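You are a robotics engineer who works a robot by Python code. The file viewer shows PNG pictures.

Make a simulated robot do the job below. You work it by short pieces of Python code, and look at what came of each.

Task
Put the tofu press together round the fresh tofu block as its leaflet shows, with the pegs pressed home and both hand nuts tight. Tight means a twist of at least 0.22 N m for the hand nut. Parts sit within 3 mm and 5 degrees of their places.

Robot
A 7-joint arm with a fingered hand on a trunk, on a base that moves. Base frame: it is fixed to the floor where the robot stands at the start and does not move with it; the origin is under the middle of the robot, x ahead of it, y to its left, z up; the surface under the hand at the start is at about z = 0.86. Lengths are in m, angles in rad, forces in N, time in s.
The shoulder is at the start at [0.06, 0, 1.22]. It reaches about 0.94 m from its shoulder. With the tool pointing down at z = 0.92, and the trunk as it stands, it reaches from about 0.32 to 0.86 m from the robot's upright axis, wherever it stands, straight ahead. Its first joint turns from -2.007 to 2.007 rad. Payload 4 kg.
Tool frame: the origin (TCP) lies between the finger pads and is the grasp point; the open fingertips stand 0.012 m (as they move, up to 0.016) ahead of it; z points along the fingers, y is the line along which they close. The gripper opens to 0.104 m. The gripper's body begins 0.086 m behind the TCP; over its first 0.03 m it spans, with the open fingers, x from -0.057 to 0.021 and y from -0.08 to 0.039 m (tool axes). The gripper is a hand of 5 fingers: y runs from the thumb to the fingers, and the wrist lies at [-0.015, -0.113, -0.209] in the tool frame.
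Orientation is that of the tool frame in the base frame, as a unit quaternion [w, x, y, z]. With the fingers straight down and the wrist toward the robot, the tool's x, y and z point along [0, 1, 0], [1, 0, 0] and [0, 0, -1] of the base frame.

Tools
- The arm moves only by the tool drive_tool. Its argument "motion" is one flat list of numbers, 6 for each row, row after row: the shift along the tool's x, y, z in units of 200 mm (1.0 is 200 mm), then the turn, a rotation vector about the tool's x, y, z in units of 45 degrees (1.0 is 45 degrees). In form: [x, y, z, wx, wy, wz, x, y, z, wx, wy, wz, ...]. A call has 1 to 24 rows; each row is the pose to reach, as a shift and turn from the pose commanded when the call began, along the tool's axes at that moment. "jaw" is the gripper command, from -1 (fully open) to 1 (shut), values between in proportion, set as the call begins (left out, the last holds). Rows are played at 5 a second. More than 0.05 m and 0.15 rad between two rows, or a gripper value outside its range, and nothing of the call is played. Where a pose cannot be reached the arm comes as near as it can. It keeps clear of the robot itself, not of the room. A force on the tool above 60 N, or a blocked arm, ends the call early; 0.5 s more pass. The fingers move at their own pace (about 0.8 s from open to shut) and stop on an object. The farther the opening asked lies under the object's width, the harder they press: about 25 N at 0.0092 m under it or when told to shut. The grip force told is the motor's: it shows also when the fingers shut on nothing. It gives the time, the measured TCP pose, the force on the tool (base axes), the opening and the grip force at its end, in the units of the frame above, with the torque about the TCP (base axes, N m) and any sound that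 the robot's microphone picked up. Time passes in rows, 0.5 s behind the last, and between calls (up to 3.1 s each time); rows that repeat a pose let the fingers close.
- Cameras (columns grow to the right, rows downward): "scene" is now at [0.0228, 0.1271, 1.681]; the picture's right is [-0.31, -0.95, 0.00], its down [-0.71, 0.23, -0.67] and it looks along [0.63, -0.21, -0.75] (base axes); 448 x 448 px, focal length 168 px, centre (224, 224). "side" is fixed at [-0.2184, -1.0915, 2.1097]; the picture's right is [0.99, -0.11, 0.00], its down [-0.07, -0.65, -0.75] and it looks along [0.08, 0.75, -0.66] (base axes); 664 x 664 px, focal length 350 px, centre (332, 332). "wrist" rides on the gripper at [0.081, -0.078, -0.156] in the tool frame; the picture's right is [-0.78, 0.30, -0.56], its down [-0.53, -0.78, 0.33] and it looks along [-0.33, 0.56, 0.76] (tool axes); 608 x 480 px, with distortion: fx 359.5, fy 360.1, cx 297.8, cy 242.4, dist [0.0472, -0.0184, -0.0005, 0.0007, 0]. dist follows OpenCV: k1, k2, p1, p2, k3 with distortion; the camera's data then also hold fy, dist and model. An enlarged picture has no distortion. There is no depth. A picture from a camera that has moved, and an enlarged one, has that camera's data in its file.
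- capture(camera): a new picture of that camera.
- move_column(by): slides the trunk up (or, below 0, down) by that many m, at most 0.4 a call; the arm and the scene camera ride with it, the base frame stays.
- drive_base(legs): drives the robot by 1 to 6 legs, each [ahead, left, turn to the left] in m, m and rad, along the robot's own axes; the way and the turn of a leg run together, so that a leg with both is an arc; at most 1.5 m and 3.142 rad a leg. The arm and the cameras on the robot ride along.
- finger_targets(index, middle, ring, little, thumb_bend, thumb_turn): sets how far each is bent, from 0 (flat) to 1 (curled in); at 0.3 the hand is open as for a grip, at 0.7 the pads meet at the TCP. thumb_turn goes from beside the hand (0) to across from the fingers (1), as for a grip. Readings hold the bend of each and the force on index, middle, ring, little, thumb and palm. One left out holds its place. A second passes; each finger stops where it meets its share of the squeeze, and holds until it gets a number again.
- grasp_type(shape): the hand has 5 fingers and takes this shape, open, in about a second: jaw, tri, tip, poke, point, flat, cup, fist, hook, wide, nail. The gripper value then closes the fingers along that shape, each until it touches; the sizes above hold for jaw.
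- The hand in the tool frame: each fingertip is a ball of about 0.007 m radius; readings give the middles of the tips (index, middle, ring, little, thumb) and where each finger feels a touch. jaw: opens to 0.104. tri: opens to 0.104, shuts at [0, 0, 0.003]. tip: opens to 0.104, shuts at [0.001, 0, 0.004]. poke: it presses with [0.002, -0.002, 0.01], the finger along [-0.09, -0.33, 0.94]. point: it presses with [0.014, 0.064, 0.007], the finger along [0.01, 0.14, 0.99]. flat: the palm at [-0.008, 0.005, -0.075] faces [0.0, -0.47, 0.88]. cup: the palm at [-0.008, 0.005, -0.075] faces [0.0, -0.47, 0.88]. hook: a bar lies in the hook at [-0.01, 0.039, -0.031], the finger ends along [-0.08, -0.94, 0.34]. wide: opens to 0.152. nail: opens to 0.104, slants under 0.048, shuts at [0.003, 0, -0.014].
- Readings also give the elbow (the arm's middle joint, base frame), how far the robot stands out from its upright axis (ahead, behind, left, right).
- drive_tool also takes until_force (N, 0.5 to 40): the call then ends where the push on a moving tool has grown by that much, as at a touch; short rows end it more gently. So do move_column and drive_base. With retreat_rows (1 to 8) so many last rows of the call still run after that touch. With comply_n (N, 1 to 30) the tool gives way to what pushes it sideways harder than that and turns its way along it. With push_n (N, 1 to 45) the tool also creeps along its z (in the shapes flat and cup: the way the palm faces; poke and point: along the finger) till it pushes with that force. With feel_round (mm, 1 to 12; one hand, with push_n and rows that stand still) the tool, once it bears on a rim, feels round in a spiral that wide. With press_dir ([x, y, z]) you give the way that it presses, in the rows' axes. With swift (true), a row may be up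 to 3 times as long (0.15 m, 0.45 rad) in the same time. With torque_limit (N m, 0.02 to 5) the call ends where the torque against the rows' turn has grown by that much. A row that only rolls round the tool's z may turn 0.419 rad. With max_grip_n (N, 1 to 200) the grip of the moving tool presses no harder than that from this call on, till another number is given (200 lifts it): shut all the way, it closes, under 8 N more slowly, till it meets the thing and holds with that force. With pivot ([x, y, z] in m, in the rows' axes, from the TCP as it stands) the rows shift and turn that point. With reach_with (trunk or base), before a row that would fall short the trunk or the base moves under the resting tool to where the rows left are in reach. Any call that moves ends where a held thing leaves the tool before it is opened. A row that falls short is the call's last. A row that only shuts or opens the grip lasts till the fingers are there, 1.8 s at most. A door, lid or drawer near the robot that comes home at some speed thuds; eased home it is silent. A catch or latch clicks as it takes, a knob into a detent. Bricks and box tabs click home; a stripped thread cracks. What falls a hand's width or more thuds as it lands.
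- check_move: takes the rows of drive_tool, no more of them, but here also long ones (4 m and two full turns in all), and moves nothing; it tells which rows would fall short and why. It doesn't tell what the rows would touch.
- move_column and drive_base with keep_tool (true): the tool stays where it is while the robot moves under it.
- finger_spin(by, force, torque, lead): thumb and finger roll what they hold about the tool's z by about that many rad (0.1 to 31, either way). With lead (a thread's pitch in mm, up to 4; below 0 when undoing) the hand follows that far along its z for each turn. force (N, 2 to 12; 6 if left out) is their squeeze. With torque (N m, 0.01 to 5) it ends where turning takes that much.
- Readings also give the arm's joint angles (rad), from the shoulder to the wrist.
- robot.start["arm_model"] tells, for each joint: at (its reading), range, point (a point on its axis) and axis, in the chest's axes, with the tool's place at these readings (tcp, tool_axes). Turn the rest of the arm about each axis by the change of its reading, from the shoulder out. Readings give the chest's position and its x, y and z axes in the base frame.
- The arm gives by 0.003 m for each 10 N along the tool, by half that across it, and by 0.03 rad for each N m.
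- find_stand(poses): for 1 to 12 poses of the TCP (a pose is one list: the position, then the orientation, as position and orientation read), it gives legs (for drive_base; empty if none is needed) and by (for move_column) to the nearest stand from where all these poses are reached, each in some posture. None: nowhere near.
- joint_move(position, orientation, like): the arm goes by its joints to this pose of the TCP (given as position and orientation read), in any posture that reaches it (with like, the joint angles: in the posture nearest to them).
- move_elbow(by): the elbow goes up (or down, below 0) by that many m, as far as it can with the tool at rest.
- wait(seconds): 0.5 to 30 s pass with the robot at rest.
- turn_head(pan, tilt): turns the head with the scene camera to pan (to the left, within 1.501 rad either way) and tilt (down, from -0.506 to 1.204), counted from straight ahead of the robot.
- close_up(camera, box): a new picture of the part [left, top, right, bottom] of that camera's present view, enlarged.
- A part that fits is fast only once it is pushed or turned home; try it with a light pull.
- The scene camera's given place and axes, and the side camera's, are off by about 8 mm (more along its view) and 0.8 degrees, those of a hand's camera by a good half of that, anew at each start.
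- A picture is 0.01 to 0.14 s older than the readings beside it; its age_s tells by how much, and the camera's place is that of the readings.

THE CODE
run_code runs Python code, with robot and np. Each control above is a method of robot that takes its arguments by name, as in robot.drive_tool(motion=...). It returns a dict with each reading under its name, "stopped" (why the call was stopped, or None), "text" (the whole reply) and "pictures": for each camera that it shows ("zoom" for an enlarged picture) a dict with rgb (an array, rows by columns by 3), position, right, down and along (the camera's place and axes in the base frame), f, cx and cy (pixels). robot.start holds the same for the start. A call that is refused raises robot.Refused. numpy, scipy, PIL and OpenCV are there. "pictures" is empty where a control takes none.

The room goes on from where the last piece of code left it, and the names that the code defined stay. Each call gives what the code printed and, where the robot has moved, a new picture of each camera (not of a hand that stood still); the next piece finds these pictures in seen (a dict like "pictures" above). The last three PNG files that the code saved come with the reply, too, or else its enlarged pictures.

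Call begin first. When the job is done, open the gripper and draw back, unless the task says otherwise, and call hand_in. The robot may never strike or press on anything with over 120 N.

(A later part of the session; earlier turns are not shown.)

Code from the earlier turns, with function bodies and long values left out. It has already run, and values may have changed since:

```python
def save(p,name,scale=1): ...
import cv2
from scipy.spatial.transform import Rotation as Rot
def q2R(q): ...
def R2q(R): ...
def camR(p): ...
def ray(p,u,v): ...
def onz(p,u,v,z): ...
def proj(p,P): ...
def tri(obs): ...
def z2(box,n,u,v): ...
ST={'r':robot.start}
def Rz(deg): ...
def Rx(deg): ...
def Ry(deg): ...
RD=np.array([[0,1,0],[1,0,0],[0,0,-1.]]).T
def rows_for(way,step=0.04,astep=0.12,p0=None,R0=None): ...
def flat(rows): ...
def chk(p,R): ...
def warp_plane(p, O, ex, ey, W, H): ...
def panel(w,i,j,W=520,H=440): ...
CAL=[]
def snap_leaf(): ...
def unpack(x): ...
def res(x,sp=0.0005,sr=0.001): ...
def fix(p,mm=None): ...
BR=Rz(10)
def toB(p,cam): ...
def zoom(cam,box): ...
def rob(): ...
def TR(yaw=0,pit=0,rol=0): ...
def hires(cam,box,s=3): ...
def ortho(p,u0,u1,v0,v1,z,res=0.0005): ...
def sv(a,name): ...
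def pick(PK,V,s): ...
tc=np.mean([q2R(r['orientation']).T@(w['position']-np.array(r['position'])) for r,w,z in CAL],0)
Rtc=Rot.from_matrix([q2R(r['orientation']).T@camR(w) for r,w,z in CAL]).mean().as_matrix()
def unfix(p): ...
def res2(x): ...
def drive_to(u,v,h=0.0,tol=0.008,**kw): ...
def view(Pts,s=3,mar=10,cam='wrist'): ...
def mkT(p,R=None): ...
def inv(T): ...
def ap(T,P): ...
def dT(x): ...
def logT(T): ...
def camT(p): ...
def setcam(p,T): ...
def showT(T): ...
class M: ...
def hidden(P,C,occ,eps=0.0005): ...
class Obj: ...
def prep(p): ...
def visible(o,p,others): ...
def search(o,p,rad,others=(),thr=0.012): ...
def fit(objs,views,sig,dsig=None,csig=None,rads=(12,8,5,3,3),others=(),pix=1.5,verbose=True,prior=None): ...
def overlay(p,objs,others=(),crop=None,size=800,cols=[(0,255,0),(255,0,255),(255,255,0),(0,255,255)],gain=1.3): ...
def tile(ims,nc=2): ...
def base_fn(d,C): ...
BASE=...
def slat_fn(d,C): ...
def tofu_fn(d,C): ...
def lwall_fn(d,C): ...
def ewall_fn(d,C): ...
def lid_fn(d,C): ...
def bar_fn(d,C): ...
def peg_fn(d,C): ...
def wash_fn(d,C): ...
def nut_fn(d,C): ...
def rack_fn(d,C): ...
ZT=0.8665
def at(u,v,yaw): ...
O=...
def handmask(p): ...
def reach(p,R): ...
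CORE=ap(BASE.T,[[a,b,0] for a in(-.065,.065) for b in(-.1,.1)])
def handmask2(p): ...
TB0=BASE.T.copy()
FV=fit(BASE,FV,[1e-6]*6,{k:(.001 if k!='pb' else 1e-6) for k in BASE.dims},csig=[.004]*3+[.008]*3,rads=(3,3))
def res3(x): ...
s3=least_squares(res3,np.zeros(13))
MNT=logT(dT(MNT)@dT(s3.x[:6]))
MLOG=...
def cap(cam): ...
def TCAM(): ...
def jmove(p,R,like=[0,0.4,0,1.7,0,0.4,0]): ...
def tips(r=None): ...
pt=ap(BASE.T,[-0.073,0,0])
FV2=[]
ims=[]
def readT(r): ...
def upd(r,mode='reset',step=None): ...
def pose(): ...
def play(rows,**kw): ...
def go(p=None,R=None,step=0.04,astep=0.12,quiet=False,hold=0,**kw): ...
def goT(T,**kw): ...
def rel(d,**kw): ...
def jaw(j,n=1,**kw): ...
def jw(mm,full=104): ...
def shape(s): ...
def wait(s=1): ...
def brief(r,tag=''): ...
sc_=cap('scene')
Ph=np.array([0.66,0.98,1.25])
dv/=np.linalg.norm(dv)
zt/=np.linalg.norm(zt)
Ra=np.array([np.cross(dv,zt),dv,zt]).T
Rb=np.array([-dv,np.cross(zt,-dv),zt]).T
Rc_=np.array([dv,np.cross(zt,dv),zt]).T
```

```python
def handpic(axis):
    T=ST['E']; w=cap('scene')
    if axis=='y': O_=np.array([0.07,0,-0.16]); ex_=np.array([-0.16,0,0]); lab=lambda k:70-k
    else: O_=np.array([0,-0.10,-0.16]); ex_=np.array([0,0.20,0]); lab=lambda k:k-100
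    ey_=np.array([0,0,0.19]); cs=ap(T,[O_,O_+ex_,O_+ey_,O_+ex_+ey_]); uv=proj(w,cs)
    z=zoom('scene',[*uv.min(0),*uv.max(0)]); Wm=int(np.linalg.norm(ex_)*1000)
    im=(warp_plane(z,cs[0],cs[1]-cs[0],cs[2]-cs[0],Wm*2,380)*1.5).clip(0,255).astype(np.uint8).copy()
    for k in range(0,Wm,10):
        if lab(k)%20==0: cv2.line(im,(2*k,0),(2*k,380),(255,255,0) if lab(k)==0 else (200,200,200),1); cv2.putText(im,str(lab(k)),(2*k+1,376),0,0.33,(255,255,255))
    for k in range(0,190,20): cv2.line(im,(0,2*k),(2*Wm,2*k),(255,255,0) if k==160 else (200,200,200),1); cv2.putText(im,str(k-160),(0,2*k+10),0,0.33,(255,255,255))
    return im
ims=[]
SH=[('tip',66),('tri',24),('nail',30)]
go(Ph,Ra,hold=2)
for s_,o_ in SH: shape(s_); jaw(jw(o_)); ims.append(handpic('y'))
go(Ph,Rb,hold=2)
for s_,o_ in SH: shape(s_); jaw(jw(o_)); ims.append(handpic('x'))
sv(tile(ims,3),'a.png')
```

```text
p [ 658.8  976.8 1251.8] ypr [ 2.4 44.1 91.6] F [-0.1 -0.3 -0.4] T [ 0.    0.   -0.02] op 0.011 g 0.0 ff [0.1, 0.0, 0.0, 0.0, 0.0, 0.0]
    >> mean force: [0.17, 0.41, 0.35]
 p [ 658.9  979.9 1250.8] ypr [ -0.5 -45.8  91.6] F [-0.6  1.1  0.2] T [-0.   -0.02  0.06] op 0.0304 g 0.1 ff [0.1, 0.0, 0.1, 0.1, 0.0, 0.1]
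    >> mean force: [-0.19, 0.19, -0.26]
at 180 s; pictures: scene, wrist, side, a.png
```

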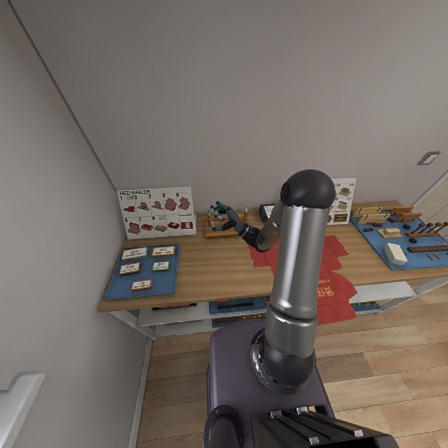

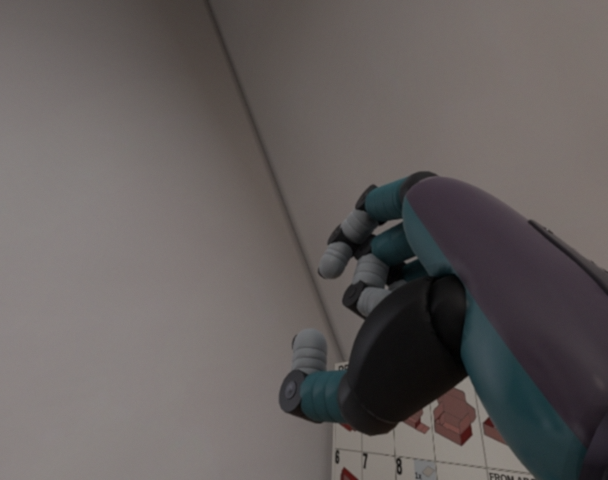

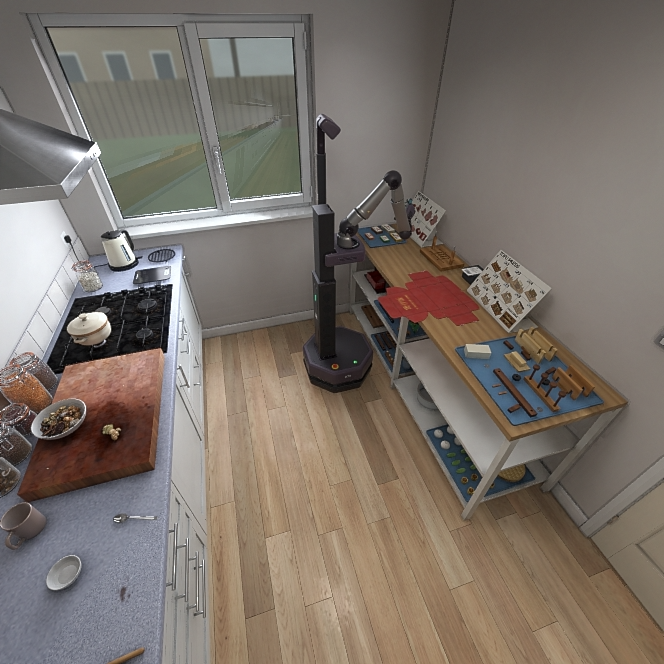

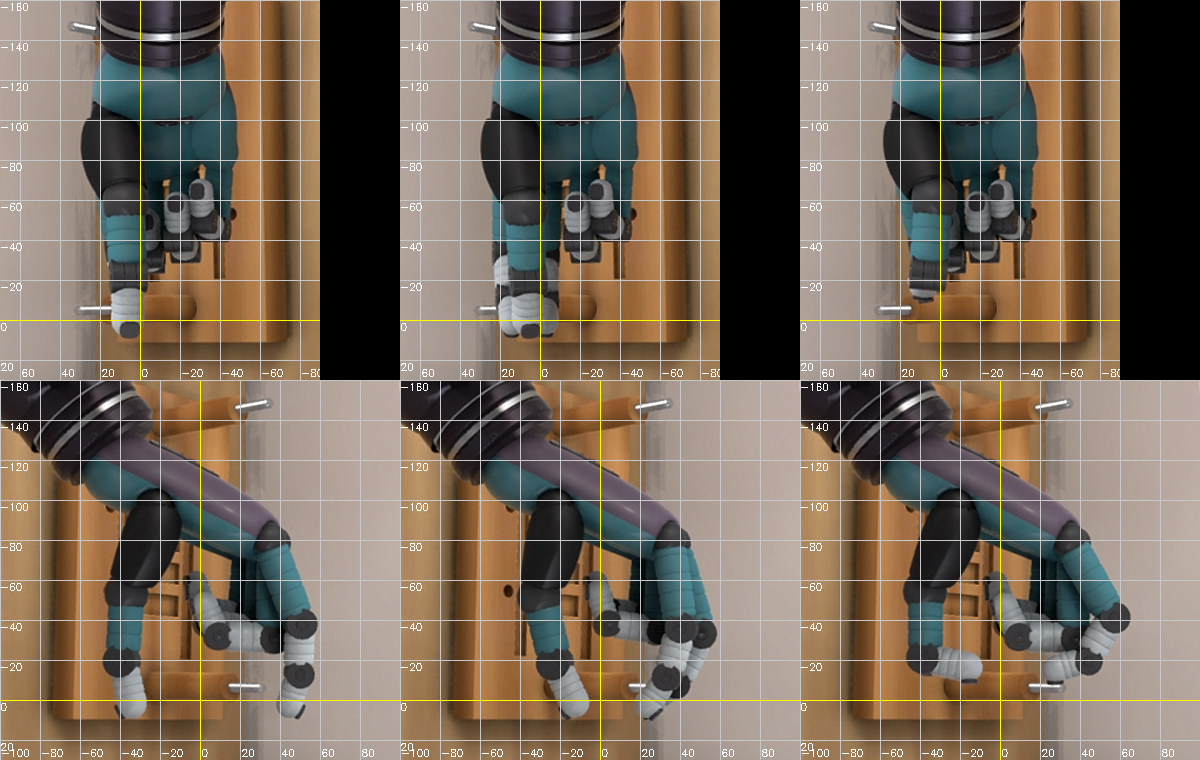

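```python
def hand(sh,op):
    yt=op/2+7; k=(yt-19)/21; S=[]
    def cp(a,b,r,r2=None,n=6,tag=''):
        r2=r if r2 is None else r2
        for t in np.linspace(0,1,n): S.append((*(np.array(a)*(1-t)+np.array(b)*t),r*(1-t)+r2*t,tag))
    xs={'tip':[0],'nail':[2],'tri':[8,-9],'jaw':[6,-11,-27,-43],'wide':[6,-11,-27,-43]}[sh]; xm=[12,-8,-26,-43]
    for i in range(4):
        mcp=(xm[i],31,-78)
        if i<len(xs):
            dz=[0,0,-3,-16][i]; ex=[0,8,4,0][i]; x=xs[i]
            tip=(x,yt,4+dz);dip=(x*.8+xm[i]*.2,yt+11-7*min(k,1.6)+ex*.4,-8+dz);pip=(x*.5+xm[i]*.5,36+9*k+ex,-34+dz*.7)
            if sh=='nail': tip=(2,yt,-13);dip=(4,yt+17,-16);pip=(7,yt+30,-39)
            cp(tip,tip,8,n=1,tag='tip');cp(dip,dip,8,n=1);cp(dip,pip,8.5);cp(pip,mcp,9)
        else:
            dz=[0,0,-6,-14][i];x=[0,-10,-26,-39][i]
            cp((x,-6,-48+dz),(x,4,-31+dz),7.5);cp((x,4,-31+dz),(x-1,30,-29+dz),8.5);cp((x-1,30,-29+dz),mcp,9)
    tip=(0,-yt,3);ip=(1,-(29+16*k),-16);mc=(3,-(35+9*k),-49)
    if sh=='nail': tip=(2,-yt,-15);ip=(2,-yt-21,-19);mc=(3,-yt-20,-51)
    cp(tip,tip,8,n=1,tag='tip');cp((np.array(tip)+ip)/2,ip,8,n=2);cp(ip,mc,8.5,11);cp(mc,(8,-28,-90),11,16)
    for x in(-44,-25,-8,8): cp((x,28,-82),(x*.7-4,-45,-115),11,16)
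    cp((-15,-58,-138),(-15,-113,-209),38,45); cp((81,-78,-160),(20,-85,-175),24,12)
    return np.array([s[:4] for s in S],float)/1000,np.array([s[4]=='tip' for s in S])
def sdist(o,P):
    Q=ap(inv(o.T),P); best=np.full(len(P),9.)
    for kind,c,h in o.fn(o.dims,np.array([1,1,1.]))[2]:
        q=Q-c
        dd=np.abs(q)-h if kind=='box' else np.c_[np.hypot(q[:,0],q[:,1])-h[0],np.abs(q[:,2])-h[2]]
        best=np.minimum(best,np.linalg.norm(np.maximum(dd,0),axis=1)+np.minimum(dd.max(1),0))
    return best
def clear(T,sh,op,objs,lim=0.015):
    S,tp=hand(sh,op); P=ap(T,S[:,:3]); out={}
    for k,o in objs.items():
        dd=sdist(o,P)-S[:,3]; i=dd.argmin()
        if dd[i]<lim: out[k]=(round(dd[i]*1000,1),(S[i,:3]*1000).round().astype(int).tolist())
    return out
def box_fn(d,C):
    m=M(); m.box([0,0,d['z']/2],[d['x']/2,d['y']/2,d['z']/2],[2,10,1]); return m.out()
FIX={}
for k in('w1','w2','e1','e2'):
    for g in(-1,1): FIX[k+'h%d'%g]=Obj(box_fn,dict(x=.007,y=.062 if k[0]=='w' else .048,z=.012),O[k].T@mkT([g*.0102,0,0]))
for k,T in {'rimF':at(.545,-.2,-1.8),'rimB':at(.995,-.2,-1.8)}.items(): FIX[k]=Obj(box_fn,dict(x=.008,y=.5,z=.012),T)
for k,T in {'rimR':at(.77,-.452,88.2),'rimL':at(.77,.022,88.2)}.items(): FIX[k]=Obj(box_fn,dict(x=.008,y=.46,z=.012),T)
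def yawof(T): return np.degrees(np.arctan2(T[1,0],T[0,0]))
def TRl(yaw,lean=0,pit=0): return Rz(yaw)@Rx(-lean)@Ry(pit)@RD   # lean>0: hand leans toward the tool's +x
def gpose(c,yaw,lean=0,pit=0,loc=(0,0,0.0035)):
    R=TRl(yaw,lean,pit); return mkT(np.array(c)-R@np.array(loc),R)
for k,yaws in {'sA':(90,-90),'sB':(90,-90),'sC':(90,),'sD':(90,)}.items():
    for dy in yaws:
        for lean in (-15,0,15):
            T=gpose(ap(O[k].T,[0,0,0.0112]),yawof(O[k].T)+dy,lean)
            print(k,round(yawof(O[k].T)+dy),lean,clear(T,'tip',66,{**{a:b for a,b in O.items() if a!=k},**FIX}))
for b in(-1.5,-.5,.5,1.5):
    print(b,[(lean,clear(gpose(ap(BASE.T,[0,b*.029,0.012]),1.8,lean),'tip',66,{'B':Obj(lambda d,C:(0,0,base_fn(d,C)[2][:4]),BASE.dims,BASE.T)},0.03)) for lean in(-15,0,15)])
go([0.66,0.85,1.17],TR(0,0),quiet=True); shape('tip'); jaw(jw(68))
jmove([0.66,0.82,1.12],TR(0,0))
drive_to(0.15,-0.30); drive_to(0.18,-0.30)
```

```text
sA 93 -15 {'w1': (np.float64(-3.9), [-44, 28, -82]), 'lid': (np.float64(10.5), [0, -40, 3]), 'rimL': (np.float64(3.3), [0, 40, 4])}
sA 93 0 {'w1': (np.float64(13.7), [-42, 31, -64]), 'lid': (np.float64(10.5), [0, -40, 3]), 'rimL': (np.float64(3.3), [0, 40, 4])}
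sA 93 15 {'lid': (np.float64(10.0), [0, -42, -6]), 'rimL': (np.float64(3.3), [0, 40, 4])}
sA -87 -15 {'lid': (np.float64(10.5), [2, 44, -8]), 'rimL': (np.float64(3.3), [0, -40, 3])}
sA -87 0 {'lid': (np.float64(10.5), [0, 40, 4]), 'rimL': (np.float64(3.3), [0, -40, 3])}
sA -87 15 {'lid': (np.float64(10.4), [0, 40, 4]), 'rimL': (np.float64(3.3), [0, -40, 3])}
sB 84 -15 {'w1': (np.float64(-10.6), [-26, 4, -37]), 'w2': (np.float64(14.4), [-44, 28, -82]), 'w1h-1': (np.float64(7.2), [0, 40, 4])}
sB 84 0 {'w1': (np.float64(-12.5), [-27, 30, -35]), 'w1h-1': (np.float64(7.1), [0, 40, 4])}
sB 84 15 {'w1': (np.float64(-12.1), [-40, 30, -43]), 'w1h-1': (np.float64(7.0), [0, 40, 4])}
sB -96 -15 {'w1': (np.float64(14.8), [0, -40, 3]), 'lid': (np.float64(0.3), [-40, 30, -43]), 'w1h-1': (np.float64(7.2), [0, -40, 3])}
sB -96 0 {'w1': (np.float64(5.5), [5, -38, -65]), 'w1h-1': (np.float64(7.1), [0, -40, 3])}
sB -96 15 {'w1': (np.float64(-11.9), [5, -38, -65]), 'w1h-1': (np.float64(7.0), [0, -40, 3])}
sC 13 -15 {'e1': (np.float64(4.8), [-26, -6, -54]), 'e2': (np.float64(-8.1), [-42, 31, -64])}
sC 13 0 {'e1': (np.float64(3.6), [-26, -6, -54]), 'e2': (np.float64(-2.9), [-41, 30, -50])}
sC 13 15 {'e1': (np.float64(11.1), [-39, 0, -52]), 'e2': (np.float64(9.2), [-40, 30, -43])}
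sD 10 -15 {'bar': (np.float64(-3.9), [0, 40, 4]), 'rimF': (np.float64(3.0), [0, -40, 3])}
sD 10 0 {'bar': (np.float64(-3.9), [0, 40, 4]), 'rimF': (np.float64(3.0), [0, -40, 3])}
sD 10 15 {'bar': (np.float64(-4.0), [0, 40, 4]), 'rimF': (np.float64(3.0), [0, -40, 3])}
-1.5 [(-15, {'B': (np.float64(-10.4), [-40, -1, -95])}), (0, {'B': (np.float64(10.5), [-42, 13, -89])}), (15, {'B': (np.float64(26.0), [-39, 4, -45])})]
-0.5 [(-15, {'B': (np.float64(11.2), [-40, -1, -95])}), (0, {}), (15, {})]
0.5 [(-15, {}), (0, {}), (15, {})]
1.5 [(-15, {}), (0, {}), (15, {'B': (np.float64(18.0), [5, -1, -95])})]
 p [ 659.2  821.1 1120.3] ypr [ 0.1 -0.2  0.1] F [ 0.1 -0.1  0.8] T [-0.   -0.02  0.04] op 0.0717 g 0.1 ff [0.1, 0.0, 0.0, 0.1, 0.1, 0.1]
   J [0.183, 0.129, 0.141, 2.189, 0.089, 0.178, -0.134]
robot (array([ 0.15  , -0.2989,  1.2188]), np.float64(-0.0497693224816711))
robot (array([ 0.181 , -0.2997,  1.2197]), np.float64(-0.0497693224816711))
at 195 s; pictures: scene, wrist, side
```

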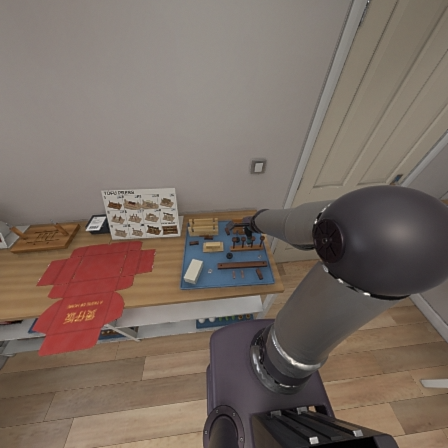

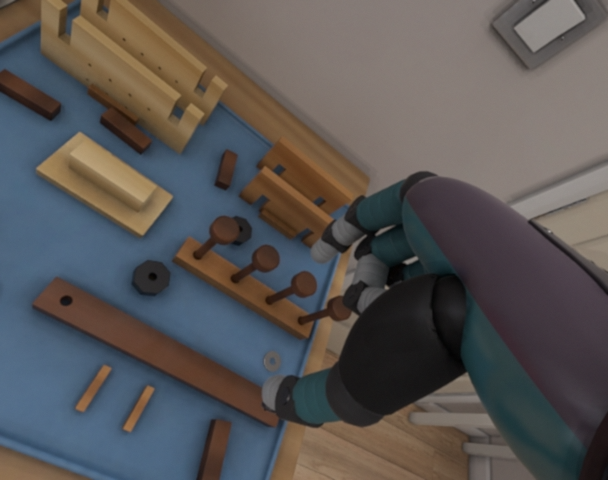

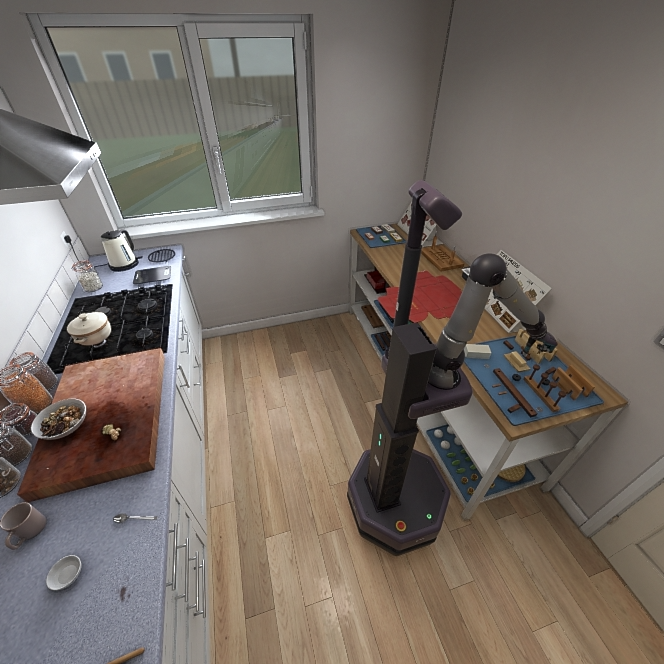

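```python
def addmask(p,sh,op,Ttool,grow=0.0025):
    S,tp=hand(sh,op); P=ap(Ttool,S[:-6,:3]); C=np.array(p['position']); z=(P-C)@p['along']; uv=proj(p,P)
    mk=np.zeros(p['rgb'].shape[:2],np.uint8)
    for q,zz,r_ in zip(uv,z,S[:-6,3]):
        if zz>0.03: cv2.circle(mk,(int(q[0]),int(q[1])),int((r_+grow)/zz*p['f']),1,-1)
    p['mask']=mk>0; return p
def toolof(p): return camT(p)@inv(TCAM())
def wview(Pts,s=2.5,mar=8):
    w=cap('wrist'); uv=proj(w,Pts); lo=uv.min(0)-mar;hi=uv.max(0)+mar
    z=hires('wrist',[lo[0],lo[1],hi[0],hi[1]],s)
    e=logT(inv(ST['E'])@toolof(z)); k=ST['V']/(ST['V']+1); T=ST['E']@dT(k*e)
    z=setcam(z,T@TCAM()); addmask(z,ST['r']['shape'],ST['r']['opening']*1000,T); return z
def locate(z,objs,others=(),rads=(14,9,6,4,3),cs=.002,rs_=.003,setE=True):
    Ts=[o.T.copy() for o in objs]
    q=fit(objs,[z],[1e-6]*6,csig=[cs]*3+[rs_]*3,rads=rads,others=others,verbose=False)[0]
    for o,T in zip(objs,Ts): o.T=T
    rr=np.concatenate([((proj(q,o.geo(q['position'])[0][m_[0]])-m_[1])*m_[2]).sum(1) for o in objs for m_ in [search(o,q,3,list(objs)+list(others))] if len(m_[0])])
    Ta,Tb=toolof(z),toolof(q)
    print('locate: n',len(rr),'med %.2f'%np.median(np.abs(rr)),'tool seen - believed',((Tb[:3,3]-Ta[:3,3])*1000).round(1),(Rot.from_matrix(Tb[:3,:3]@Ta[:3,:3].T).as_rotvec()*1000).round(1))
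    if setE: ST['E']=Tb; ST['V']=0.05
    return q,Tb[:3,3]-Ta[:3,3]
def around(T,r=0.06,h=0.03): return ap(T,[[a,b,c] for a in(-r,r) for b in(-r,r) for c in(0,h)])
G=gpose(ap(O['sC'].T,[0,0,0.0112]),yawof(O['sC'].T)+90,15)
DS=[]
for p,R in [([0.74,-0.33,1.05],TR(0,5)),(G[:3,3]+[-0.03,-0.03,0.16],TR(13,0)),(G[:3,3]+[0,0,0.10],G[:3,:3])]:
    go(p,R,hold=2)
    z=wview(around(O['sC'].T,0.09),2); q,dd=locate(z,list(O.values()),setE=False); DS.append(dd)
sv(overlay(q,list(O.values()),size=900),'a.png')
print(np.mean([m_[0] for m_ in MLOG],0),len(MLOG))
```

```text
p [ 737.7 -328.4 1048.7] ypr [-0.1  5.  -0.1] F [-0.7 -0.7 -0.3] T [-0.01 -0.04 -0.03] op 0.0717 g 0.1 ff [0.0, 0.1, 0.1, 0.0, 0.1, 0.1]
    >> mean force: [1.11, -0.1, -0.62]
locate: n 1019 med 0.34 tool seen - believed [-2.2 -0.2  0.2] [0.6 0.1 1. ]
 p [ 872.2 -276.  1045.2] ypr [12.7  0.1  0.1] F [-0.5 -0.1 -0.4] T [-0.03 -0.05 -0.02] op 0.0717 g 0.0 ff [0.1, 0.1, 0.0, 0.0, 0.0, 0.0]
    >> mean force: [0.39, 0.66, -0.23]
locate: n 869 med 0.27 tool seen - believed [-2.2 -0.7  1.4] [ 0.2  0.1 -0.3]
 p [ 904.6 -245.5  981.5] ypr [ 13.6  -0.2 -15.1] F [ 0.3 -0.2 -0.3] T [-0.03 -0.02  0.  ] op 0.0717 g 0.2 ff [0.0, 0.0, 0.0, 0.1, 0.0, 0.1]
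    >> mean force: [0.72, -0.14, 0.17]
locate: n 661 med 0.29 tool seen - believed [-1.4  1.   0.6] [-0.1 -0.2  4. ]
[ 0.0801 -0.0798 -0.1556] 15
at 199 s; pictures: scene, wrist, side, a.png
```

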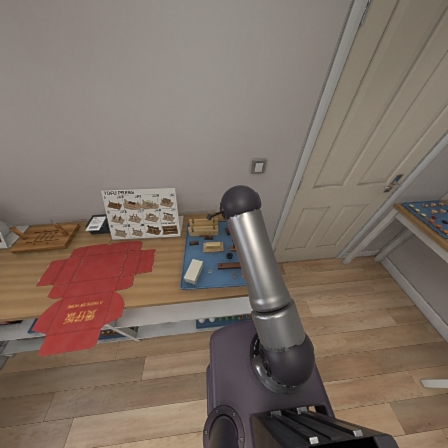

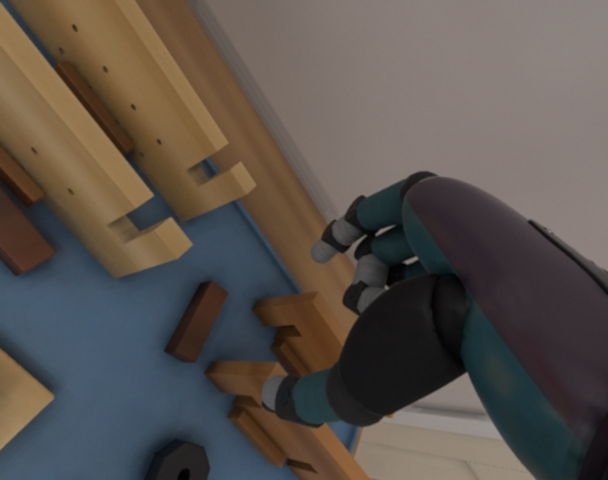

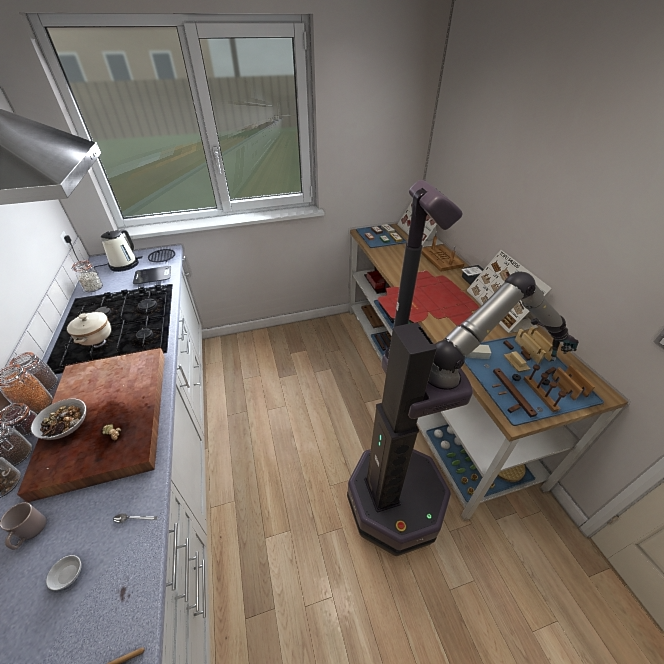

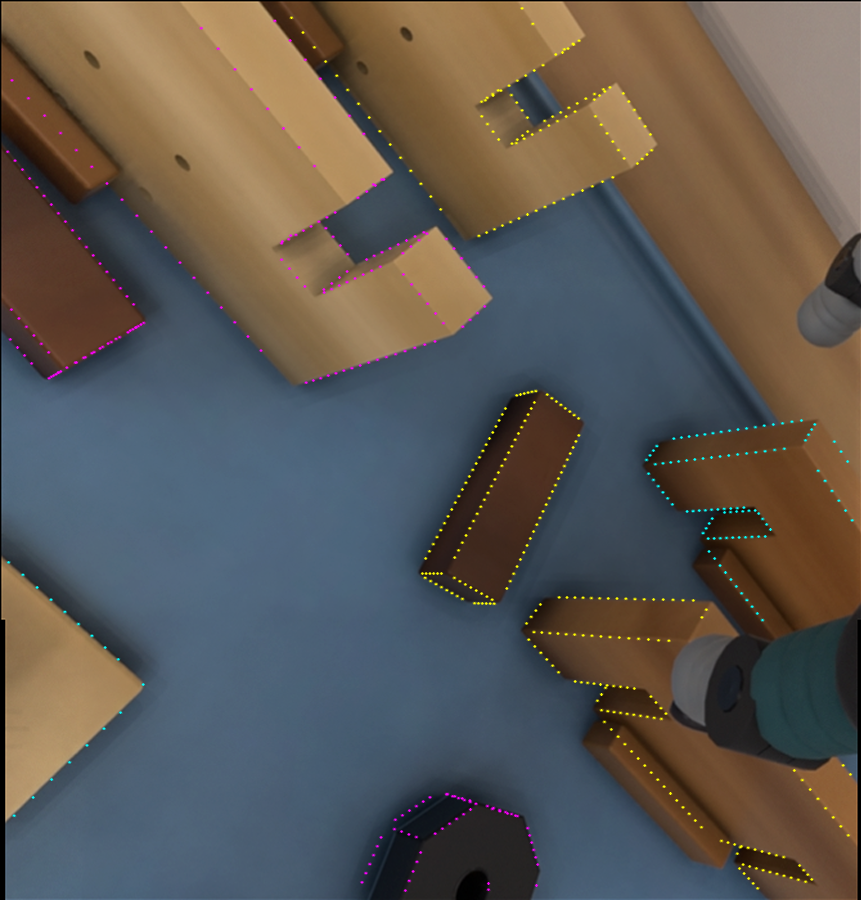

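```python
sh_=-np.mean(DS,0)
for o in list(O.values())+list(FIX.values()): o.T=mkT(sh_)@o.T
ZT+=sh_[2]
def up(T,h): return mkT([0,0,h])@T
def pathclear(G,sh,op,objs,hs=(0,.01,.02,.035,.05,.08)):
    out={}
    for h in hs:
        for k,v in clear(up(G,h),sh,op,objs,0.008).items():
            if k not in out or v[0]<out[k][0]: out[k]=(float(v[0]),v[1],h)
    return out
def rest(k): return {**{a:b for a,b in O.items() if a!=k},**FIX}
G=gpose(ap(O['sC'].T,[0,0,0.0112]),yawof(O['sC'].T)+90,15)
print(pathclear(G,'tip',70,rest('sC')))
goT(up(G,0.025),step=0.02,until_force=4)
z=wview(around(O['sC'].T,0.07),2); q,dd=locate(z,list(O.values()),others=FIX.values())
fit(O['sC'],[q],[.001,.001,.0002,1e-4,1e-4,.02],rads=(5,3,3))
G=gpose(ap(O['sC'].T,[0,0,0.0112]),yawof(O['sC'].T)+90,15)
goT(G,step=0.005,until_force=4,hold=2)
z=wview(around(O['sC'].T,0.07),2); q,dd=locate(z,list(O.values()),others=FIX.values())
print('tips in slat frame',(ap(inv(O['sC'].T)@ST['E'],tips()[[0,4]]/1000)*1000).round(1))
def ballpic(q,objs,T=None,size=700,crop=None):
    T=ST['E'] if T is None else T
    def bf(d,C):
        m=M()
        for t in tips()[[0,1,4]]/1000:
            v=C-t;v/=np.linalg.norm(v);a=np.cross(v,[1,0,0]);a/=np.linalg.norm(a);b=np.cross(v,a);th=np.linspace(0,2*np.pi,30)[:,None]
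            m.P.append(t+0.007*(a*np.cos(th)+b*np.sin(th)));m.D.append(b*np.cos(th)-a*np.sin(th))
        return m.out()
    q=dict(q);q.pop('mask',None); return overlay(q,list(objs)+[Obj(bf,{},T)],size=size,crop=crop)
sv(ballpic(q,[O['sC']]),'a.png')
```

```text
{}
 p [ 906.4 -245.4  905. ] ypr [ 13.1  -0.2 -15. ] F [0.  0.  0.1] T [-0.01  0.01  0.  ] op 0.0717 g 0.0 ff [0.0, 0.0, 0.0, 0.0, 0.1, 0.0]
locate: n 341 med 0.38 tool seen - believed [ 0.3  0.5 -0.1] [-1.1 -0.3  0.2]
fit n 114 med|r| 0.22 inl 0.98
   p [ 905.4 -245.6  866. ] ypr [-76.97   0.     0.  ] d [-0.  -0.1 -0.   0.  -0.  -1.2] sd [0.2 0.2 0.2 0.1 0.1 8.2]
 p [ 904.6 -244.8  882.1] ypr [ 13.   -0.1 -15.1] F [0.3 0.1 0.2] T [0.01 0.04 0.01] op 0.0717 g 0.1 ff [0.0, 0.0, 0.0, 0.0, 0.0, 0.0]
    >> mean force: [0.09, -0.05, -0.25]
locate: n 294 med 0.42 tool seen - believed [-0.1  0.9  0.6] [-2.3 -0.4  0.4]
tips in slat frame [[ -0.9  40.8   9.7]
 [ -1.1 -41.2  12.7]]
at 204 s; pictures: scene, wrist, side, a.png
```

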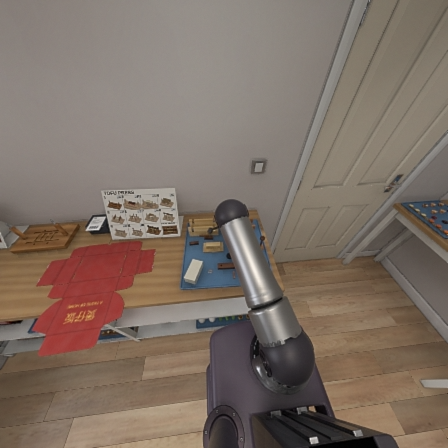

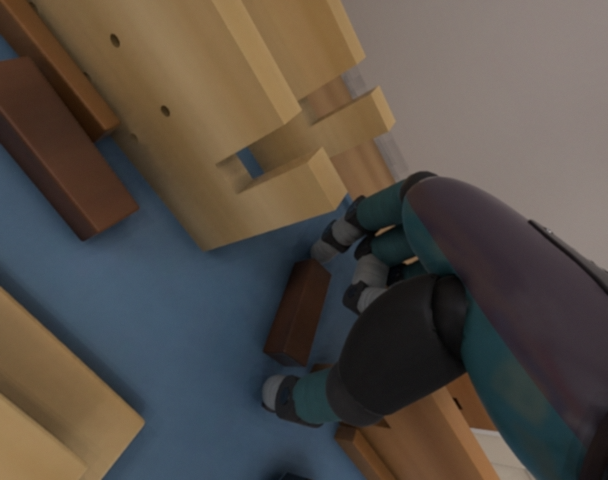

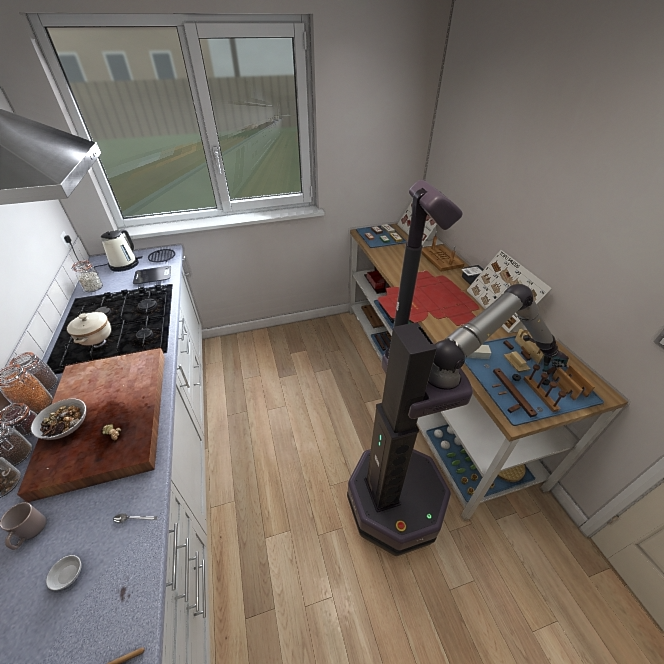

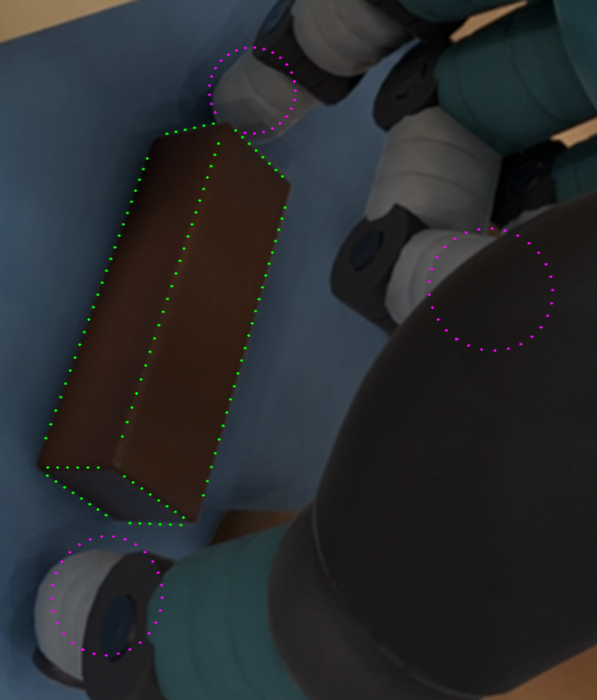

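```python
rel([0,0,-0.0006],quiet=True)
r=jaw(1,max_grip_n=8); brief(r); print(r.get('touch'),tips()[[0,4]].round(1).tolist())
z=wview(around(O['sC'].T,0.07),2); q,dd=locate(z,list(rest('sC').values())[:19],others=[O['sC']])
fit(O['sC'],[q],[.002,.002,.0005,.02,.1,.05],rads=(8,5,3,3))
HT=inv(ST['E'])@O['sC'].T; print('in hand',showT(HT))
a1=ballpic(q,[O['sC']],size=500)
rel([0,0,0.02],step=0.005)
def heldfit(o,s=4,sig=(.0015,.0015,.0015,.03,.1,.03),rads=(12,8,5,3,3),pts=None,z=None,others=()):
    global HT
    o.T=ST['E']@HT
    if z is None: z=wview(o.geo(ST['E'][:3,3])[0] if pts is None else pts,s,5)
    Tt=toolof(z); o.T=Tt@HT; fit(o,[z],sig,rads=rads,others=others); H2=inv(Tt)@o.T; e=logT(inv(HT)@H2); HT=H2
    print('   in hand',showT(HT),'change',(e[:3]*1000).round(1),np.degrees(e[3:]).round(1)); return z
z=heldfit(O['sC']); print(ST['r'].get('touch'),tips()[[0,4]].round(1).tolist())
sv(tile([a1,ballpic(z,[O['sC']],toolof(z),size=500)]),'a.png')
```

```text
p [ 906.3 -244.3  880.9] ypr [ 13.   -0.1 -15.1] F [ 0.   0.2 -0.5] T [-0.02  0.05  0.04] op 0.0504 g 8.4 ff [7.4, 0.0, 0.0, 0.1, 7.3, 0.0]
    >> mean force: [0.04, 0.17, 0.02]
[[0.0, 0.0268, 0.0045], None, None, None, [0.0006, -0.0287, 0.0022]] [[-0.7, 31.3, 3.4], [-0.5, -34.1, 3.1]]
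locate: n 202 med 0.48 tool seen - believed [-0.1  0.2 -0.7] [ 1.6  0.4 -1.3]
fit n 70 med|r| 0.06 inl 0.97
   p [ 903.5 -246.3  865.9] ypr [-77.02  -1.18   0.01] d [  0.2  -1.9  -0.1   0.2 -20.6  -0.9] sd [ 0.5  0.5  0.5 16.8 17.4 16.4]
in hand p [ 1.6 -2.  14.1] ypr [ 179.99  -13.88 -180.  ]
 p [ 904.5 -244.9  899.6] ypr [ 13.1  -0.2 -15. ] F [ 0.2  0.2 -0.5] T [-0.   -0.01 -0.02] op 0.0504 g 7.7 ff [7.3, 0.1, 0.1, 0.0, 7.4, 0.0]
fit n 68 med|r| 0.10 inl 0.99
   p [ 903.2 -246.5  885.8] ypr [-76.95  -1.3   -0.03] d [ 0.1 -0.4  0.  -1.  -2.   0.9] sd [ 0.5  0.5  0.6 16.2  9.6 13.4]
   in hand p [ 1.5 -2.4 14.1] ypr [179.94 -13.76 179.96] change [ 0.1 -0.4  0. ] [-0.1 -0.1  0.1]
[[0.0006, 0.0264, 0.004], None, None, None, [0.0001, -0.0295, 0.0037]] [[-0.7, 31.3, 3.4], [-0.5, -34.1, 3.1]]
at 208 s; pictures: scene, wrist, side, a.png
```

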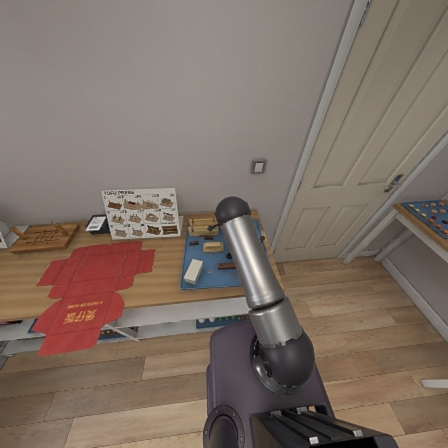

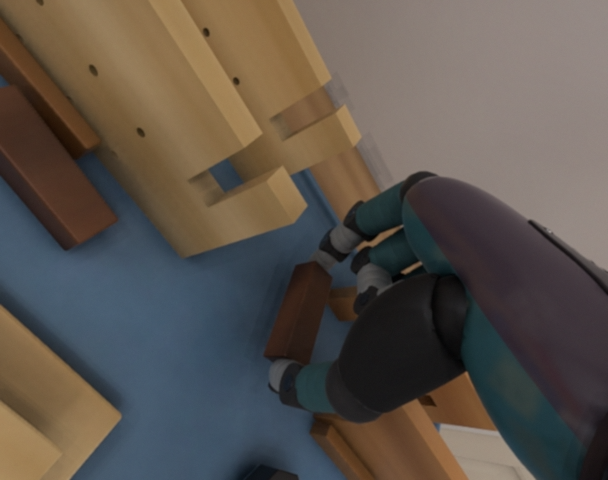

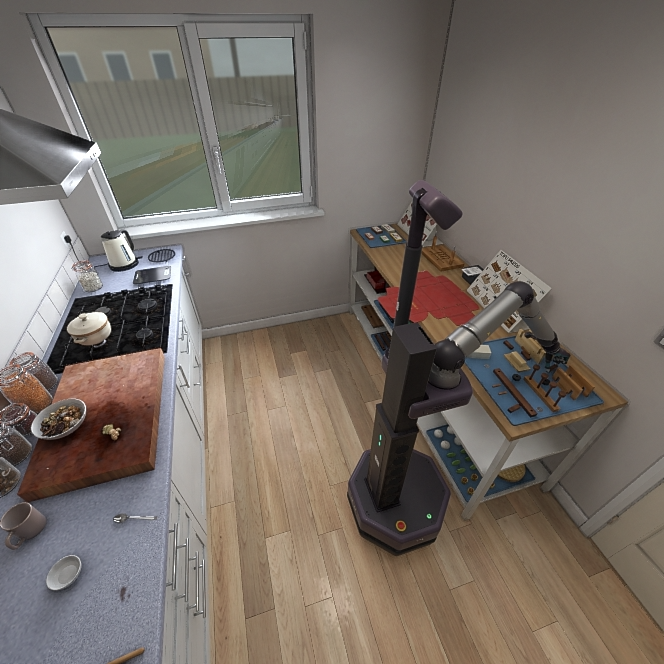

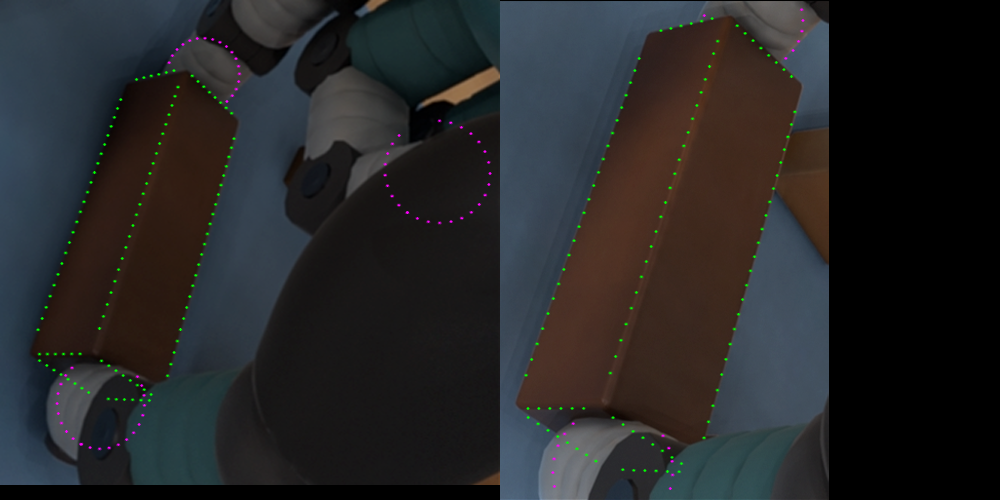

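```python
HT=HT@mkT([0,0,0],Ry(1.2))
HELD=O.pop('sC'); PL={}
def to_press(v=0.86,u=0.185,R=None):
    p,R0=pose(); go([p[0],p[1],1.07],quiet=True); c,h=rob(); go([c[0]+0.52,c[1],1.10],R,quiet=True)
    drive_to(0.155,v,tol=0.02); drive_to(u,v,tol=0.005); print(ST['r']['joint angles'],ST['r']['elbow'])
def to_tray(v=-0.25,u=0.18,R=None):
    p,R0=pose(); go([p[0],p[1],max(p[2],1.09)],quiet=True); c,h=rob(); go([c[0]+0.52,c[1],1.10],TR(0,0) if R is None else R,quiet=True)
    J=ST['r']['joint angles']
    if R is None and (abs(J[2])>0.5 or abs(J[4])>1.2): jmove([c[0]+0.52,c[1],1.12],TR(0,0))
    drive_to(min(u,0.155),v,tol=0.02); drive_to(u,v,tol=0.01)
def err(Tt):
    e=logT(inv(Tt)@ST['E']@HT); print('   part vs target (target axes) mm',(e[:3]*1000).round(2),'deg',np.degrees(e[3:]).round(2)); return e
def pview(Tt,s=2.5,pts=None,held=True,**kw):
    HELD.T=ST['E']@HT
    z=wview(np.vstack([CORE if pts is None else pts,HELD.geo(ST['E'][:3,3])[0]]),s,3)
    q,dd=locate(z,[BASE]+list(PL.values()),others=[HELD])
    if held: heldfit(HELD,z=q,**kw)
    else: HELD.T=ST['E']@HT
    err(Tt); return q
def slatT(i): return BASE.T@mkT([0,(i-1.5)*BASE.dims['kp'],-0.005],Rz(-90))
to_press()
TT=slatT(0); G=TT@inv(HT)
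goT(up(G,0.17),quiet=True); goT(up(G,0.04),step=0.025,until_force=4,hold=2)
q=pview(TT,sig=(.0005,.0005,.0003,.01,.02,.01),rads=(5,3,3))
sv(overlay(q,[BASE,HELD],size=900),'a.png')
```

```text
robot (array([0.1524, 0.8544, 1.2201]), np.float64(0.18953758696071432))
robot (array([0.1857, 0.8609, 1.219 ]), np.float64(0.055776061063863125))
[-0.283, 0.29, -0.279, 2.082, -0.15, 0.094, -0.129] [0.1809, 0.9327, 1.5539]
 p [961.8 824.6 941.8] ypr [  1.8  -0.4 -15.1] F [0.2 0.2 0.7] T [ 0.03 -0.02  0.02] op 0.0502 g 8.0 ff [7.7, 0.1, 0.1, 0.1, 7.6, 0.0]
    >> mean force: [0.17, -0.06, 0.08]
locate: n 434 med 0.35 tool seen - believed [-0.4 -0.6 -0.3] [-0.3  0.4 -0.5]
fit n 66 med|r| 0.58 inl 0.73
   p [959.7 821.2 925.9] ypr [-88.36  -0.12   0.28] d [ 0.4  0.   0.2  2.6 -0.5 -2.2] sd [ 0.3  0.4  0.3  8.4 17.1  7.8]
   in hand p [ 1.1 -2.4 14. ] ypr [-179.94  -14.93 -179.93] change [0.4 0.  0.2] [ 0.2 -0.  -0.1]
   part vs target (target axes) mm [ 1.5  -0.5  40.34] deg [ 0.28 -0.12 -0.17]
at 227 s; pictures: scene, wrist, side, a.png
```

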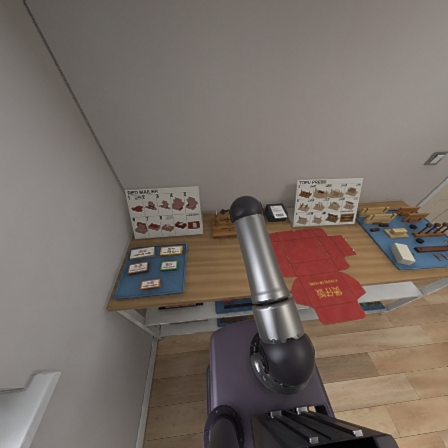

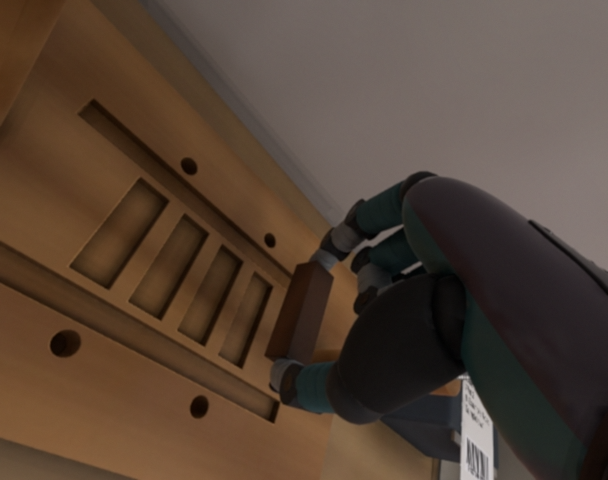

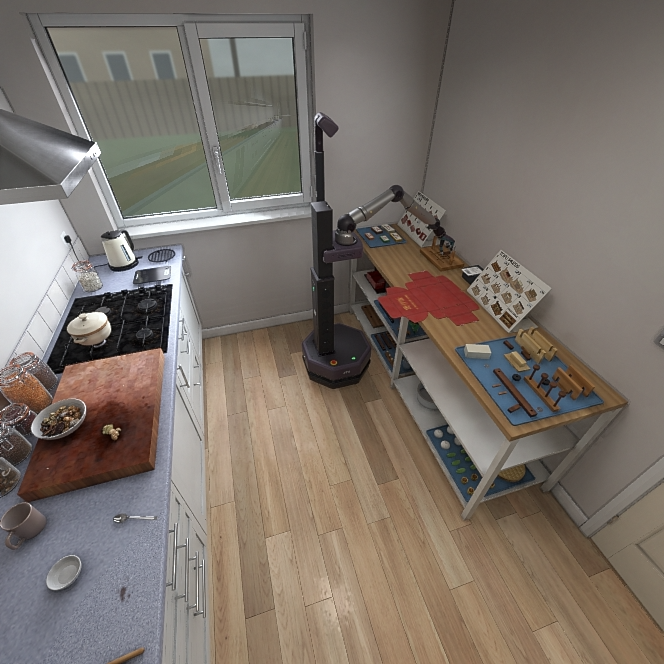

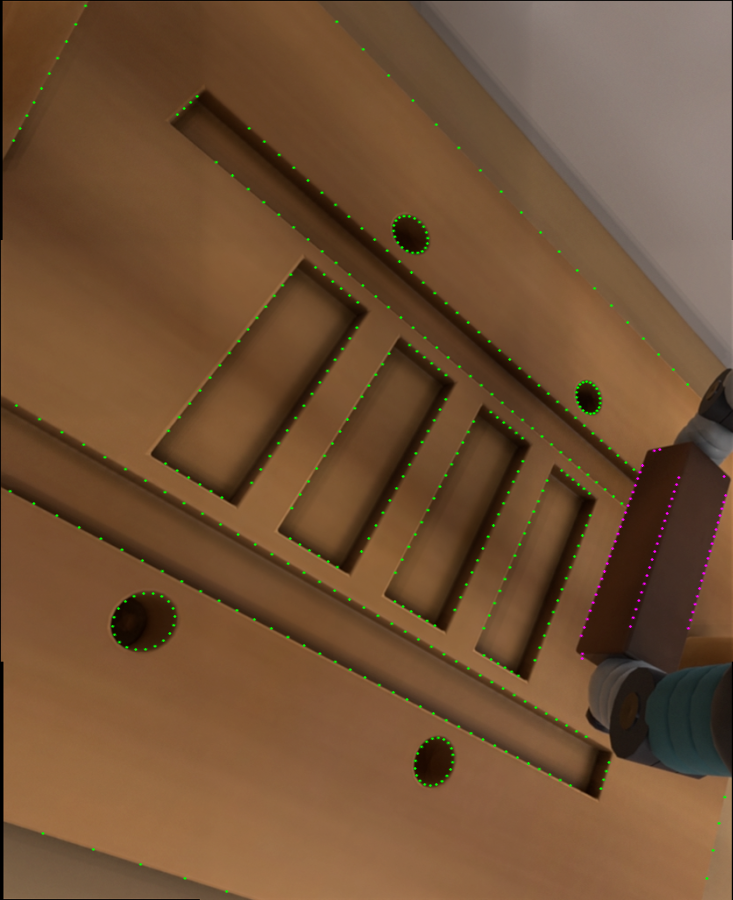

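```python
def servo(Tt,h,tol=(0.0003,0.004),n=3,s=3,pts=None,held=False,**kw):
    for it in range(n):
        goT(up(Tt,h)@inv(HT),step=0.008,until_force=3,hold=1,quiet=True)
        q=pview(Tt,s,pts=pts,held=held,**kw); e=logT(inv(up(Tt,h))@ST['E']@HT)
        if np.abs(e[:2]).max()<tol[0] and abs(e[5])<tol[1]: break
    return q
NEAR=lambda T,a=0.06,b=0.05: ap(mkT(T[:3,3]*[1,1,0]+[0,0,BASE.T[2,3]],BASE.T[:3,:3]),[[i,j,0] for i in(-a,a) for j in(-b/2,b)])
q=servo(TT,0.007,pts=NEAR(TT))
r=goT(up(TT,-0.001)@inv(HT),step=0.0007,until_force=2.0); print(r.get('touch'))
q=pview(TT,3,pts=NEAR(TT),sig=(.0005,.0005,.0005,.02,.05,.02),rads=(5,3,3))
sv(overlay(q,[BASE,HELD],size=700),'a.png')
```

```text
locate: n 238 med 0.34 tool seen - believed [-0.2  0.6  0.2] [ 0.1 -0.8 -0.9]
   part vs target (target axes) mm [-0.92 -0.1   7.18] deg [ 0.11 -0.02 -0.08]
locate: n 236 med 0.43 tool seen - believed [-0.3  0.2 -1. ] [-0.4  1.7 -0.5]
   part vs target (target axes) mm [-0.3  -0.38  5.98] deg [-0.12 -0.04 -0.04]
locate: n 243 med 0.48 tool seen - believed [ 0.7 -0.2  0.3] [-0.5  1.  -0.4]
   part vs target (target axes) mm [0.18 0.67 7.3 ] deg [-0.08 -0.05 -0.04]
 p [960.7 824.4 903.8] ypr [  2.    0.1 -14.9] F [-0.1 -0.4 -0.9] T [ 0.01 -0.   -0.01] op 0.0505 g 8.3 ff [7.9, 0.0, 0.1, 0.0, 8.1, 0.0]
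[[0.0003, 0.0267, 0.0045], None, None, None, [0.0009, -0.0287, 0.0028]]
locate: n 233 med 0.33 tool seen - believed [1.3 0.3 0.1] [ 0.3 -0.1 -0.1]
fit n 66 med|r| 0.41 inl 0.91
   p [960.6 822.1 889.1] ypr [-87.89  -0.69  -0.16] d [  0.3   0.1   0.4  -1.4 -13.3   3.5] sd [ 0.3  0.4  0.4 14.  15.6 12.2]
   in hand p [ 0.8 -2.3 13.7] ypr [ 179.86  -14.17 -179.95] change [0.3 0.1 0.4] [-0.1 -0.8  0.2]
   part vs target (target axes) mm [0.67 0.39 3.53] deg [-0.15 -0.69  0.3 ]
at 232 s; pictures: scene, wrist, side, a.png
```

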